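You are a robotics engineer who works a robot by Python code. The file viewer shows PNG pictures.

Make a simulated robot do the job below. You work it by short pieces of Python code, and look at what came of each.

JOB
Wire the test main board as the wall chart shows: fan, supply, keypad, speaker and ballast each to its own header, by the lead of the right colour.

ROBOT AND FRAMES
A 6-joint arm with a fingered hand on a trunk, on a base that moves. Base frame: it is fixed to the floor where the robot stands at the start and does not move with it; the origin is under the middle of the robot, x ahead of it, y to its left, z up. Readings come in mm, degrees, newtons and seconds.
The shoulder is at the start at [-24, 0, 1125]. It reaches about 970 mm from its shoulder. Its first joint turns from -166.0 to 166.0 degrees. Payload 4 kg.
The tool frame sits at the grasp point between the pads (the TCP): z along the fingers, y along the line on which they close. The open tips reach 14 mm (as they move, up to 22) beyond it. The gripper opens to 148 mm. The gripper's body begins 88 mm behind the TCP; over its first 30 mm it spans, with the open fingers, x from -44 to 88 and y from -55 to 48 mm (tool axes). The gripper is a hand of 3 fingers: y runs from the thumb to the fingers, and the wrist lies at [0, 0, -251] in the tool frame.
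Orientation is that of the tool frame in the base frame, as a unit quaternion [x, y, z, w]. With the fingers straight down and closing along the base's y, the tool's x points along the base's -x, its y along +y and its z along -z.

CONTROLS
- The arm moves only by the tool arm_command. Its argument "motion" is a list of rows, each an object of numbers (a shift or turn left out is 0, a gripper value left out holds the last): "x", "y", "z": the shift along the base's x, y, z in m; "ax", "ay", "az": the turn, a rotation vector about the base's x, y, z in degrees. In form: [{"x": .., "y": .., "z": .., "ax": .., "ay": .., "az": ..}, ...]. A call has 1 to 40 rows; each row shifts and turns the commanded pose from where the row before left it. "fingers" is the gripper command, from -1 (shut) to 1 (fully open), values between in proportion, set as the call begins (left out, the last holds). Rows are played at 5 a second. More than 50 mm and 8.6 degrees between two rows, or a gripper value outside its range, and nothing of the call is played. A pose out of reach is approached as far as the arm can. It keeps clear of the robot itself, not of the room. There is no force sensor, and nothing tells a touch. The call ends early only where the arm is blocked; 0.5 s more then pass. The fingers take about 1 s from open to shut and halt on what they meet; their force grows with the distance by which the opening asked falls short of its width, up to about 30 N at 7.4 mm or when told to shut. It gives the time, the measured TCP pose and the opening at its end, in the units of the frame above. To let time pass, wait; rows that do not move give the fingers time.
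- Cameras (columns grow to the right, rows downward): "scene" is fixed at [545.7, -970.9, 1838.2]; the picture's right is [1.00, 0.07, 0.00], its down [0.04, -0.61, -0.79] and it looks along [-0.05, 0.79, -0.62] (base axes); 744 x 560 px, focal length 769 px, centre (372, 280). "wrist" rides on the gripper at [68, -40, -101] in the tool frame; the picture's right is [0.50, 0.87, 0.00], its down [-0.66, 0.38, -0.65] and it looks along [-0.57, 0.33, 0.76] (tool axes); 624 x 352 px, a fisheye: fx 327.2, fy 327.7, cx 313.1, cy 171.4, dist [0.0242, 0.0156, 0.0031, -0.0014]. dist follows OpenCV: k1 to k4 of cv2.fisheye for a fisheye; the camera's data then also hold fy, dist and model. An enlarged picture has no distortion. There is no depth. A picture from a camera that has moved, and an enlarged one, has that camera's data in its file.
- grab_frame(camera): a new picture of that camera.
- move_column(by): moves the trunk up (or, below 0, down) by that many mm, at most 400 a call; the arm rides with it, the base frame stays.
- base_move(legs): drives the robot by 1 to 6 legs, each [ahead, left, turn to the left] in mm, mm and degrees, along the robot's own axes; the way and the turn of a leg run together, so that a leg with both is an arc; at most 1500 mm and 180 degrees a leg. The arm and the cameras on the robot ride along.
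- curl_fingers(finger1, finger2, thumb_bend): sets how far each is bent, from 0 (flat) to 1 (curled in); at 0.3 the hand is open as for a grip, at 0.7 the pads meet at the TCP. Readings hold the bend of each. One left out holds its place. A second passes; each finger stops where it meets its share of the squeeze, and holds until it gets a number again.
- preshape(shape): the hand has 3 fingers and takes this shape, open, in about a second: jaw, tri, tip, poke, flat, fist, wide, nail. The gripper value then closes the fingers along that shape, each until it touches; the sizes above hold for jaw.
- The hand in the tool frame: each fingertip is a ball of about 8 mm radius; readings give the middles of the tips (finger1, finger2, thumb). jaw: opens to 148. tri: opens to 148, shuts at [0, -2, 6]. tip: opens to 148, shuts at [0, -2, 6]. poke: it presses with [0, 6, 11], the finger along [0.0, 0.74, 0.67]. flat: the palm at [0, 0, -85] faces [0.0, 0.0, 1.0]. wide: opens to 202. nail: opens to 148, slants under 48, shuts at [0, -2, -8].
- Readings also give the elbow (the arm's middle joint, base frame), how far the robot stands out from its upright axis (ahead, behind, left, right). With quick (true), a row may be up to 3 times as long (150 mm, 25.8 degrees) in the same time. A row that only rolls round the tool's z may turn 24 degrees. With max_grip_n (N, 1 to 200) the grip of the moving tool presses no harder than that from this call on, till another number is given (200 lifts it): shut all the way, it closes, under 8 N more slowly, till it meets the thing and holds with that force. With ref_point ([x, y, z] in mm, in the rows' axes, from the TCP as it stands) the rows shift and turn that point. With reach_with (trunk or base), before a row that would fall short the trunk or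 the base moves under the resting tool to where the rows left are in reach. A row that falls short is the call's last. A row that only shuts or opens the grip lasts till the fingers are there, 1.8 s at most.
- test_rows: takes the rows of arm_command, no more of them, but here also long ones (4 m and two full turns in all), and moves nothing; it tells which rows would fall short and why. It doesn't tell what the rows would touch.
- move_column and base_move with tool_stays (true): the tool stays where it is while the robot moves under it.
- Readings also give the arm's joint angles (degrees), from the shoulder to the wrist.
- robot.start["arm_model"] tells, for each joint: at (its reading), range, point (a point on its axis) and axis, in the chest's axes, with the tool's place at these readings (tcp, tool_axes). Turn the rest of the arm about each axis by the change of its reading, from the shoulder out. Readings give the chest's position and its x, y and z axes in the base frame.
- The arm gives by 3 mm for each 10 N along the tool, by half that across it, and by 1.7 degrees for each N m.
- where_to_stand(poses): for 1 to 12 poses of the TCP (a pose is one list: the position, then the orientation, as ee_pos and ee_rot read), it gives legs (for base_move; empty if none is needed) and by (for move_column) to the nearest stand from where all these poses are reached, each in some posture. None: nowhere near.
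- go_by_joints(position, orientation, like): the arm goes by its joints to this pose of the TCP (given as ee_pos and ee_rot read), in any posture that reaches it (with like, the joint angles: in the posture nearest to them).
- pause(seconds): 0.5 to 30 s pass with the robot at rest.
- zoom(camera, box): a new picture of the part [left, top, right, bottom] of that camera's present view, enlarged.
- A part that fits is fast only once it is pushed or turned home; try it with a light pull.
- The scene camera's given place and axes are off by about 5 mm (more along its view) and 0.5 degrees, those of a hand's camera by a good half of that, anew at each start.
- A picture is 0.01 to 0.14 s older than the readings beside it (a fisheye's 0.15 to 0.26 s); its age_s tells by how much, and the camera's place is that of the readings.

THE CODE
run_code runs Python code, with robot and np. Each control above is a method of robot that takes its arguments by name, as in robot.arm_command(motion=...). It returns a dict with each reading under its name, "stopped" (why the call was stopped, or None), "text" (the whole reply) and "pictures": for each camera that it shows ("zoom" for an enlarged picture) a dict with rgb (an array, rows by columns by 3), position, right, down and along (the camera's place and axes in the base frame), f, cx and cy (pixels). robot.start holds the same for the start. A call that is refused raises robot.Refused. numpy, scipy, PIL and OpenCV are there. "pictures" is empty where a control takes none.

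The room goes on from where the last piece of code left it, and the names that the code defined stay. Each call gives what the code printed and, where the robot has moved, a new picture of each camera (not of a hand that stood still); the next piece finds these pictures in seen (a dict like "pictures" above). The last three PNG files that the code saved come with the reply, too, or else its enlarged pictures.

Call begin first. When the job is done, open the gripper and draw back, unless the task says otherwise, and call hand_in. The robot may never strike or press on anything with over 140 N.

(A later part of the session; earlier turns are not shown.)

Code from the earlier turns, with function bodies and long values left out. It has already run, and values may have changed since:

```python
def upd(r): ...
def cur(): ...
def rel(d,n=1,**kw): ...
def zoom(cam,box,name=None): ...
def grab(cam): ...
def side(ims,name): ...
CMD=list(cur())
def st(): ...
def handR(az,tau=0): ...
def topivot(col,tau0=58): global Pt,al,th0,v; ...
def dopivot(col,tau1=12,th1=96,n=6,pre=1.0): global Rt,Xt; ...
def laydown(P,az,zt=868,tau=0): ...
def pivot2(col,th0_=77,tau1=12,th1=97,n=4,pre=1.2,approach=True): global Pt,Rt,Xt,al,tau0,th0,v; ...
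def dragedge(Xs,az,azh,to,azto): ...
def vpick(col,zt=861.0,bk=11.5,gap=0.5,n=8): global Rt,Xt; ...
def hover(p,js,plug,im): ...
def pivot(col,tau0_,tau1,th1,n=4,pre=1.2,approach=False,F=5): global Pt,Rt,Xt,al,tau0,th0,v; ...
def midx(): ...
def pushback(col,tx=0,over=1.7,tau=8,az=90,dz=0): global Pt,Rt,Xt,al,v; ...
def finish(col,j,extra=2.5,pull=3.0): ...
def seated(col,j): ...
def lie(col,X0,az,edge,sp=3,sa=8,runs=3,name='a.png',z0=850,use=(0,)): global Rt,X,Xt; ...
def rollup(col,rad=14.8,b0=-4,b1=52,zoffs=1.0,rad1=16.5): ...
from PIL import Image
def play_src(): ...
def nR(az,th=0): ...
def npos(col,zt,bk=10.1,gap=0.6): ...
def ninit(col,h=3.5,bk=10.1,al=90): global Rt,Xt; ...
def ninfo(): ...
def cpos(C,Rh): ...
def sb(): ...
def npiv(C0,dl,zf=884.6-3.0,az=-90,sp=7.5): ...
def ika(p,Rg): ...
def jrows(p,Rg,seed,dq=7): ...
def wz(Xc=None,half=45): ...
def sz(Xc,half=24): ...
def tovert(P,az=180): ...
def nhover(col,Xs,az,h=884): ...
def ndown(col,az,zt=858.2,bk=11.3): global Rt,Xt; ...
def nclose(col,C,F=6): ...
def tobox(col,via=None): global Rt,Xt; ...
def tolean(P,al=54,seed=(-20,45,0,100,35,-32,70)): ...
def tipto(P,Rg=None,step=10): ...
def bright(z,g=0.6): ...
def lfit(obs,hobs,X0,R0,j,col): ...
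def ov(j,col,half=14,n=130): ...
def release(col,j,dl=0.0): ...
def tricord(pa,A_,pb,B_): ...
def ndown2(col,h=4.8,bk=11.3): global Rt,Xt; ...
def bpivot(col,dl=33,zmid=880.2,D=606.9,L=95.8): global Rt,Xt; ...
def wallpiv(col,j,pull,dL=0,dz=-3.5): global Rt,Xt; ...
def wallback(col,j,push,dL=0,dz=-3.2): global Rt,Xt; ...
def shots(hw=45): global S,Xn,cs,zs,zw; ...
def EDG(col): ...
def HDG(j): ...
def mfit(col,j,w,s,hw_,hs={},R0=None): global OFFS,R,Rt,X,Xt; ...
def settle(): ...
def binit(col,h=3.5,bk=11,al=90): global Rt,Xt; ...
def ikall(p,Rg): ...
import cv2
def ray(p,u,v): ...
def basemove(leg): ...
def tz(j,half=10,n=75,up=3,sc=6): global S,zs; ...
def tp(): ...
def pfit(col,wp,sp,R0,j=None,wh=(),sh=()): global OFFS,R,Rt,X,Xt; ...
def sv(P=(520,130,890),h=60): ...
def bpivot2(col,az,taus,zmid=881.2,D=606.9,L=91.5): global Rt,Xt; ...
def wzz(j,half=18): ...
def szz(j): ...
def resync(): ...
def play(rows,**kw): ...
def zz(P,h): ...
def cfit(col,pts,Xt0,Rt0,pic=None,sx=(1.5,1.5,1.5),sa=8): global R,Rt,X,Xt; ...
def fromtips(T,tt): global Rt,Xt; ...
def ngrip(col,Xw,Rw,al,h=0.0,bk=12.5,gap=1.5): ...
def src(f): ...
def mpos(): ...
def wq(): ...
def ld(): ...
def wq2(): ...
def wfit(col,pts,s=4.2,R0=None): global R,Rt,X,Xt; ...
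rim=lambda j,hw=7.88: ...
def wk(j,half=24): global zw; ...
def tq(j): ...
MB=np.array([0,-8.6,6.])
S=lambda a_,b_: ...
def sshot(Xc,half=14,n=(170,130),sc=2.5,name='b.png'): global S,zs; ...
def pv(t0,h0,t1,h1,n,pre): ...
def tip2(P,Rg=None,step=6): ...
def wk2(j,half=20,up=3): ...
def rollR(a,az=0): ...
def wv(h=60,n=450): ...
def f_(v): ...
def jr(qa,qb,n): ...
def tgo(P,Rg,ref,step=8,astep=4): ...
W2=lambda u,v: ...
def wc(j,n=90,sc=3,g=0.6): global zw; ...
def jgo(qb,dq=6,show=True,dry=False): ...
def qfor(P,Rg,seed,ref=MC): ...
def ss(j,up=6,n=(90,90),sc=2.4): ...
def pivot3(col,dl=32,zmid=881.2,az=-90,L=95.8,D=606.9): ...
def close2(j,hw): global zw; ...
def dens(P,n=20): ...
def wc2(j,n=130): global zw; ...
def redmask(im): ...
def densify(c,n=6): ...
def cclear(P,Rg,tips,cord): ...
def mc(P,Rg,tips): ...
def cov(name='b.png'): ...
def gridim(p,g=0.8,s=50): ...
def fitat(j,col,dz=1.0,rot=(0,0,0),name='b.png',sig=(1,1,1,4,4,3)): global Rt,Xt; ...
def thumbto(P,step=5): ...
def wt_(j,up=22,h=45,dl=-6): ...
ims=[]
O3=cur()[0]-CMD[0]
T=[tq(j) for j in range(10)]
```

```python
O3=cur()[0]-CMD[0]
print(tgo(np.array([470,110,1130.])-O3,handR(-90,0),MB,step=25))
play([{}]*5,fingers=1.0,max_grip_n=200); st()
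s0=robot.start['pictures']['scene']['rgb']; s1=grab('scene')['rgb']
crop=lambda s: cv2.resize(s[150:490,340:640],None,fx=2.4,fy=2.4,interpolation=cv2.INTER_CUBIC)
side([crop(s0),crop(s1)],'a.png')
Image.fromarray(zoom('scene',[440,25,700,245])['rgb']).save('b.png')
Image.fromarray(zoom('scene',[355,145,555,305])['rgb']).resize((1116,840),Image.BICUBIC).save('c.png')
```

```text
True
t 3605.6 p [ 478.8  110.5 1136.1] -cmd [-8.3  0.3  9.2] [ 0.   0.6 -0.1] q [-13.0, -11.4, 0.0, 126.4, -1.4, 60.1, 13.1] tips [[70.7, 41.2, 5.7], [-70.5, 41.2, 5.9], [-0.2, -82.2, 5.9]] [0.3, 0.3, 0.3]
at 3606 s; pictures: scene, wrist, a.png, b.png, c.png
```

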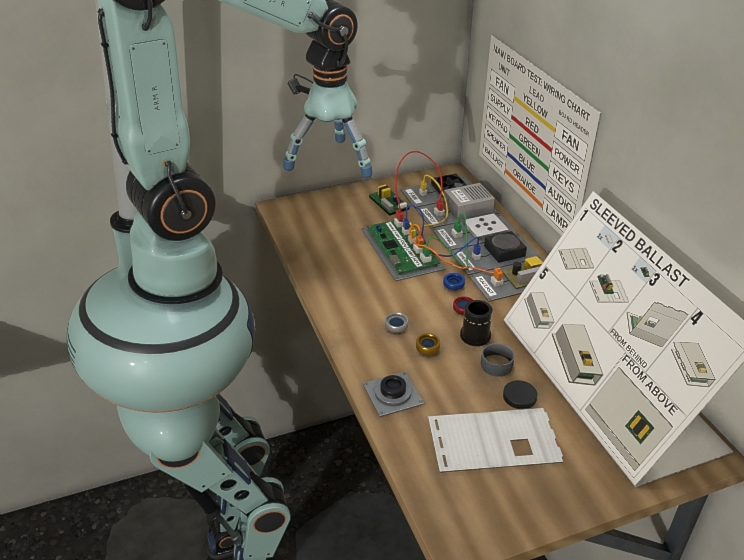

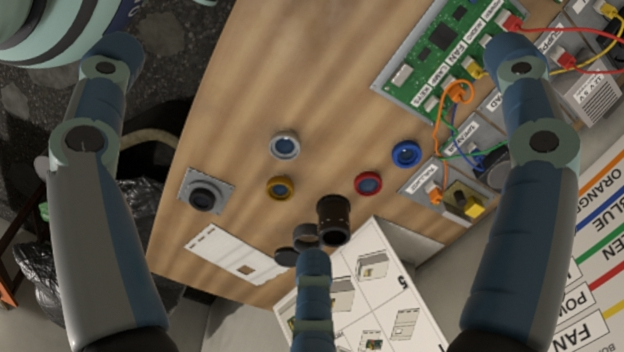

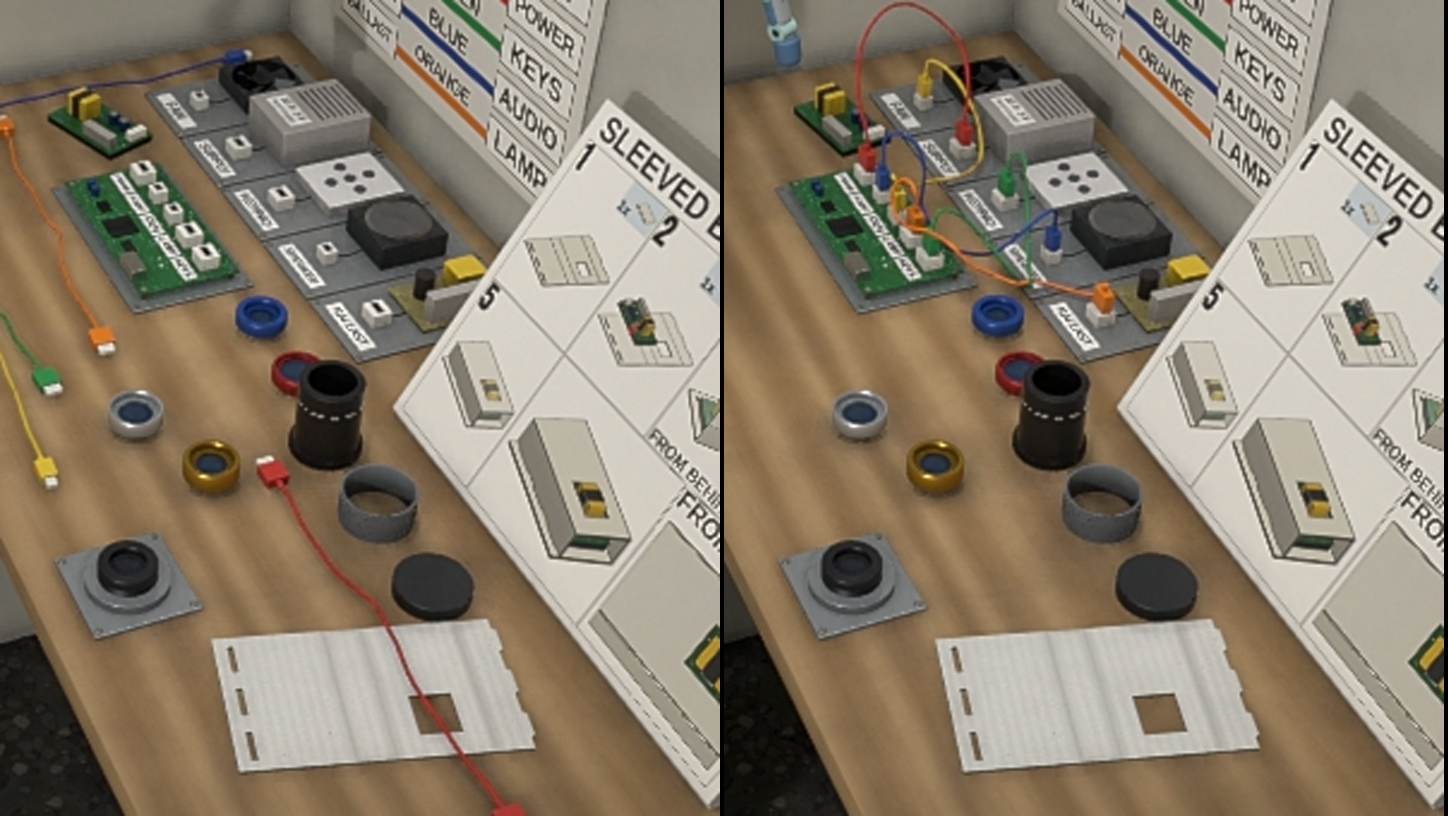

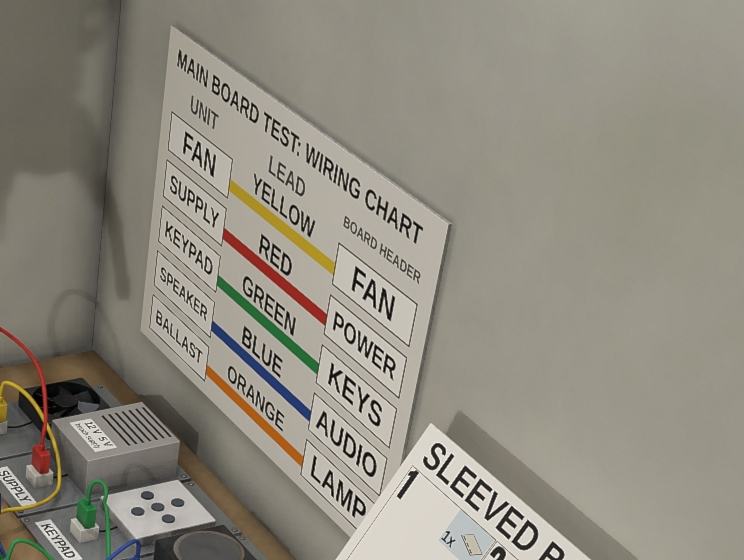

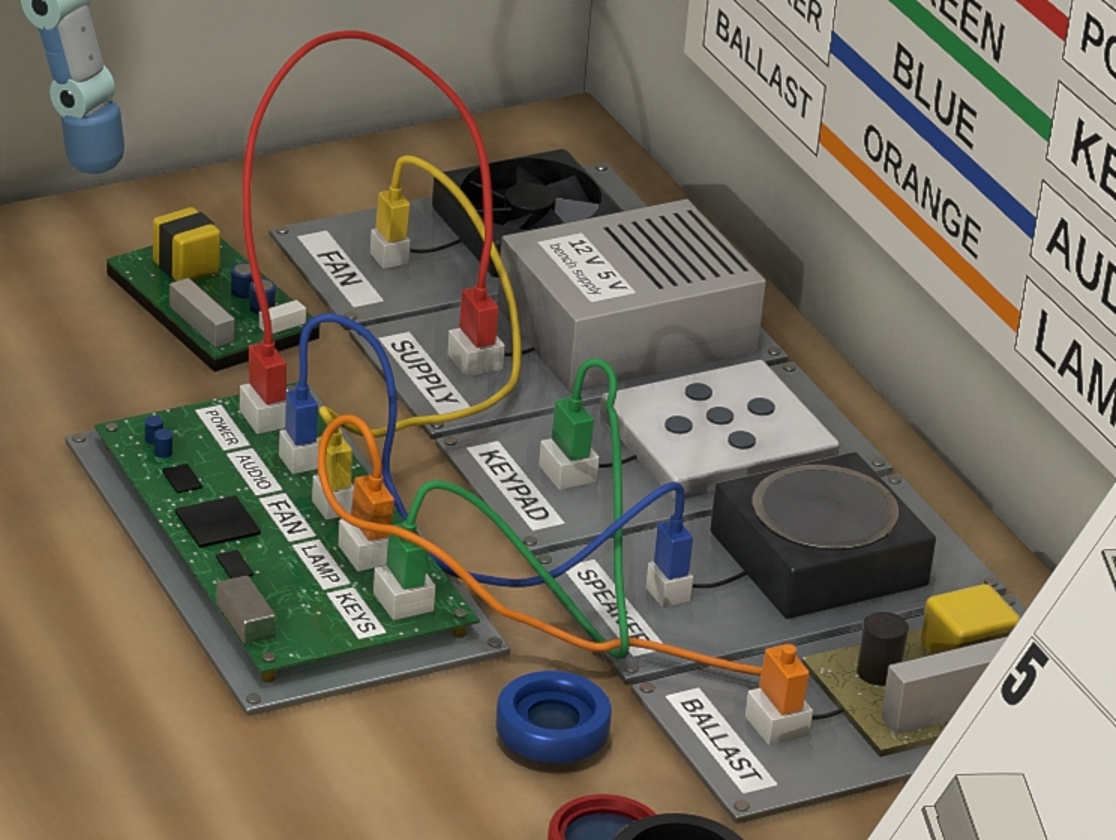

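```python
A0=[tq(j) for j in range(10)]
upd(robot.pause(seconds=15))
A1=[tq(j) for j in range(10)]
g=lambda a: cv2.cvtColor(a,cv2.COLOR_RGB2GRAY).astype(np.float32)
print([np.round(cv2.phaseCorrelate(g(a)[100:420,120:380],g(b)[100:420,120:380])[0],1).tolist() for a,b in zip(A0,A1)])
Image.fromarray(np.vstack([np.hstack(A1[:5]),np.hstack(A1[5:])])).resize((1650,660)).save('a.png')
```

```text
[[-0.0, -0.0], [0.0, -0.0], [-0.0, 0.0], [0.0, -0.0], [-0.0, 0.0], [0.0, -0.0], [-0.0, 0.0], [0.0, -0.0], [-0.0, -0.0], [0.0, -0.0]]
at 3621 s; pictures: scene, wrist, a.png
```

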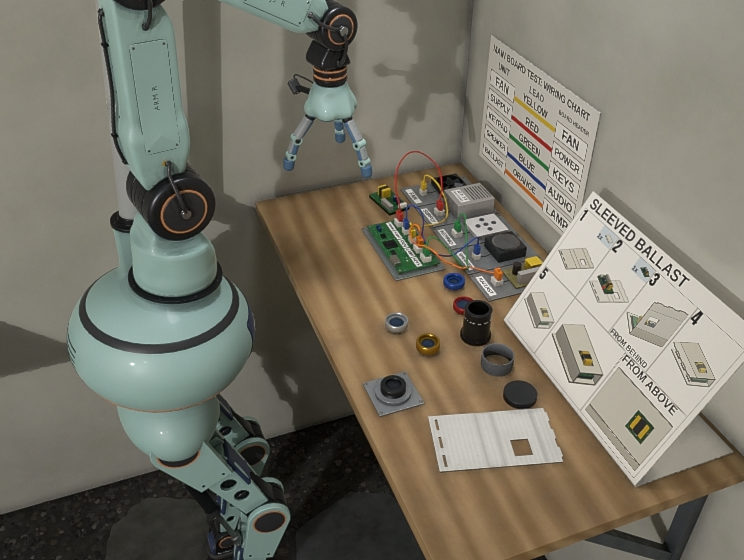

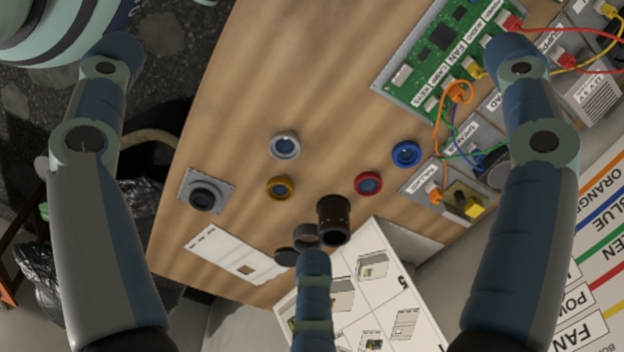

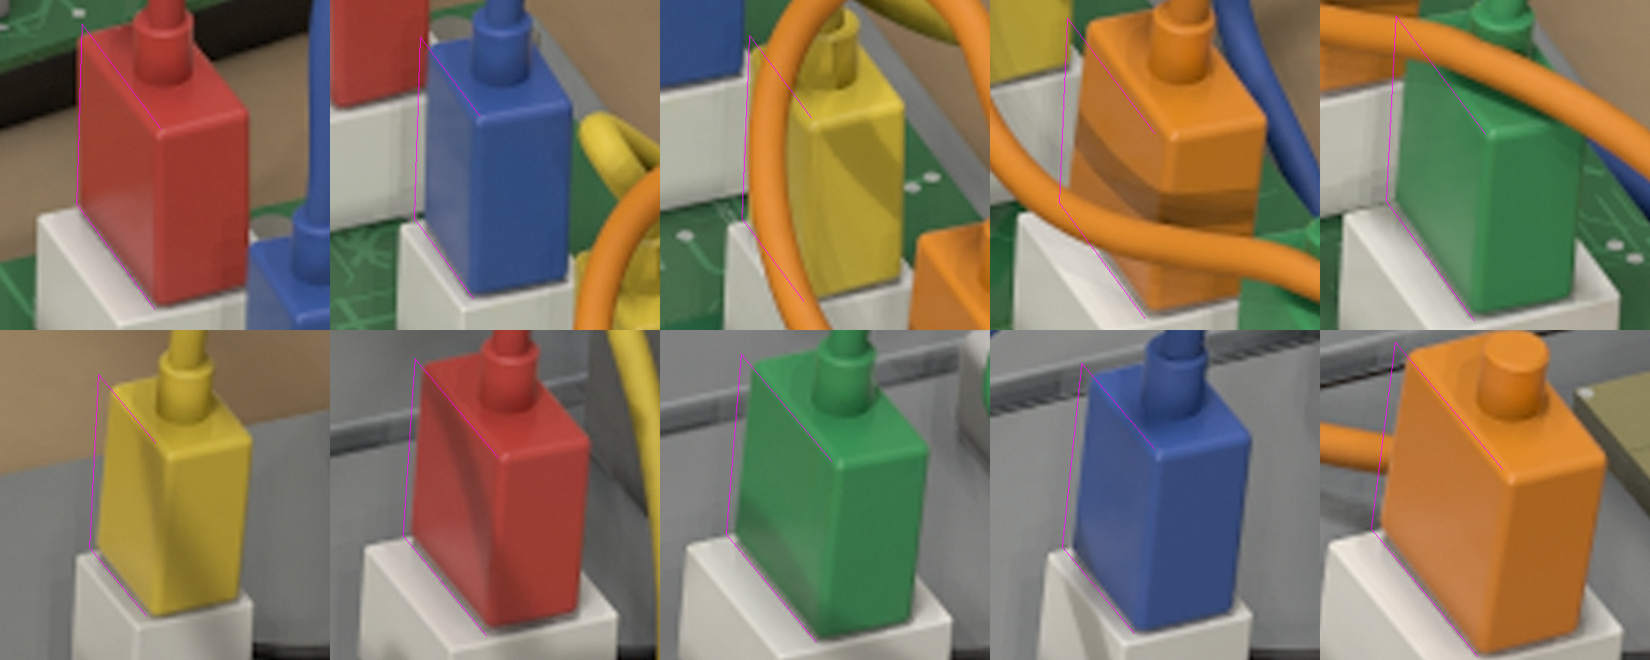

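Request:
hand_in()

```text
Handed in.
```

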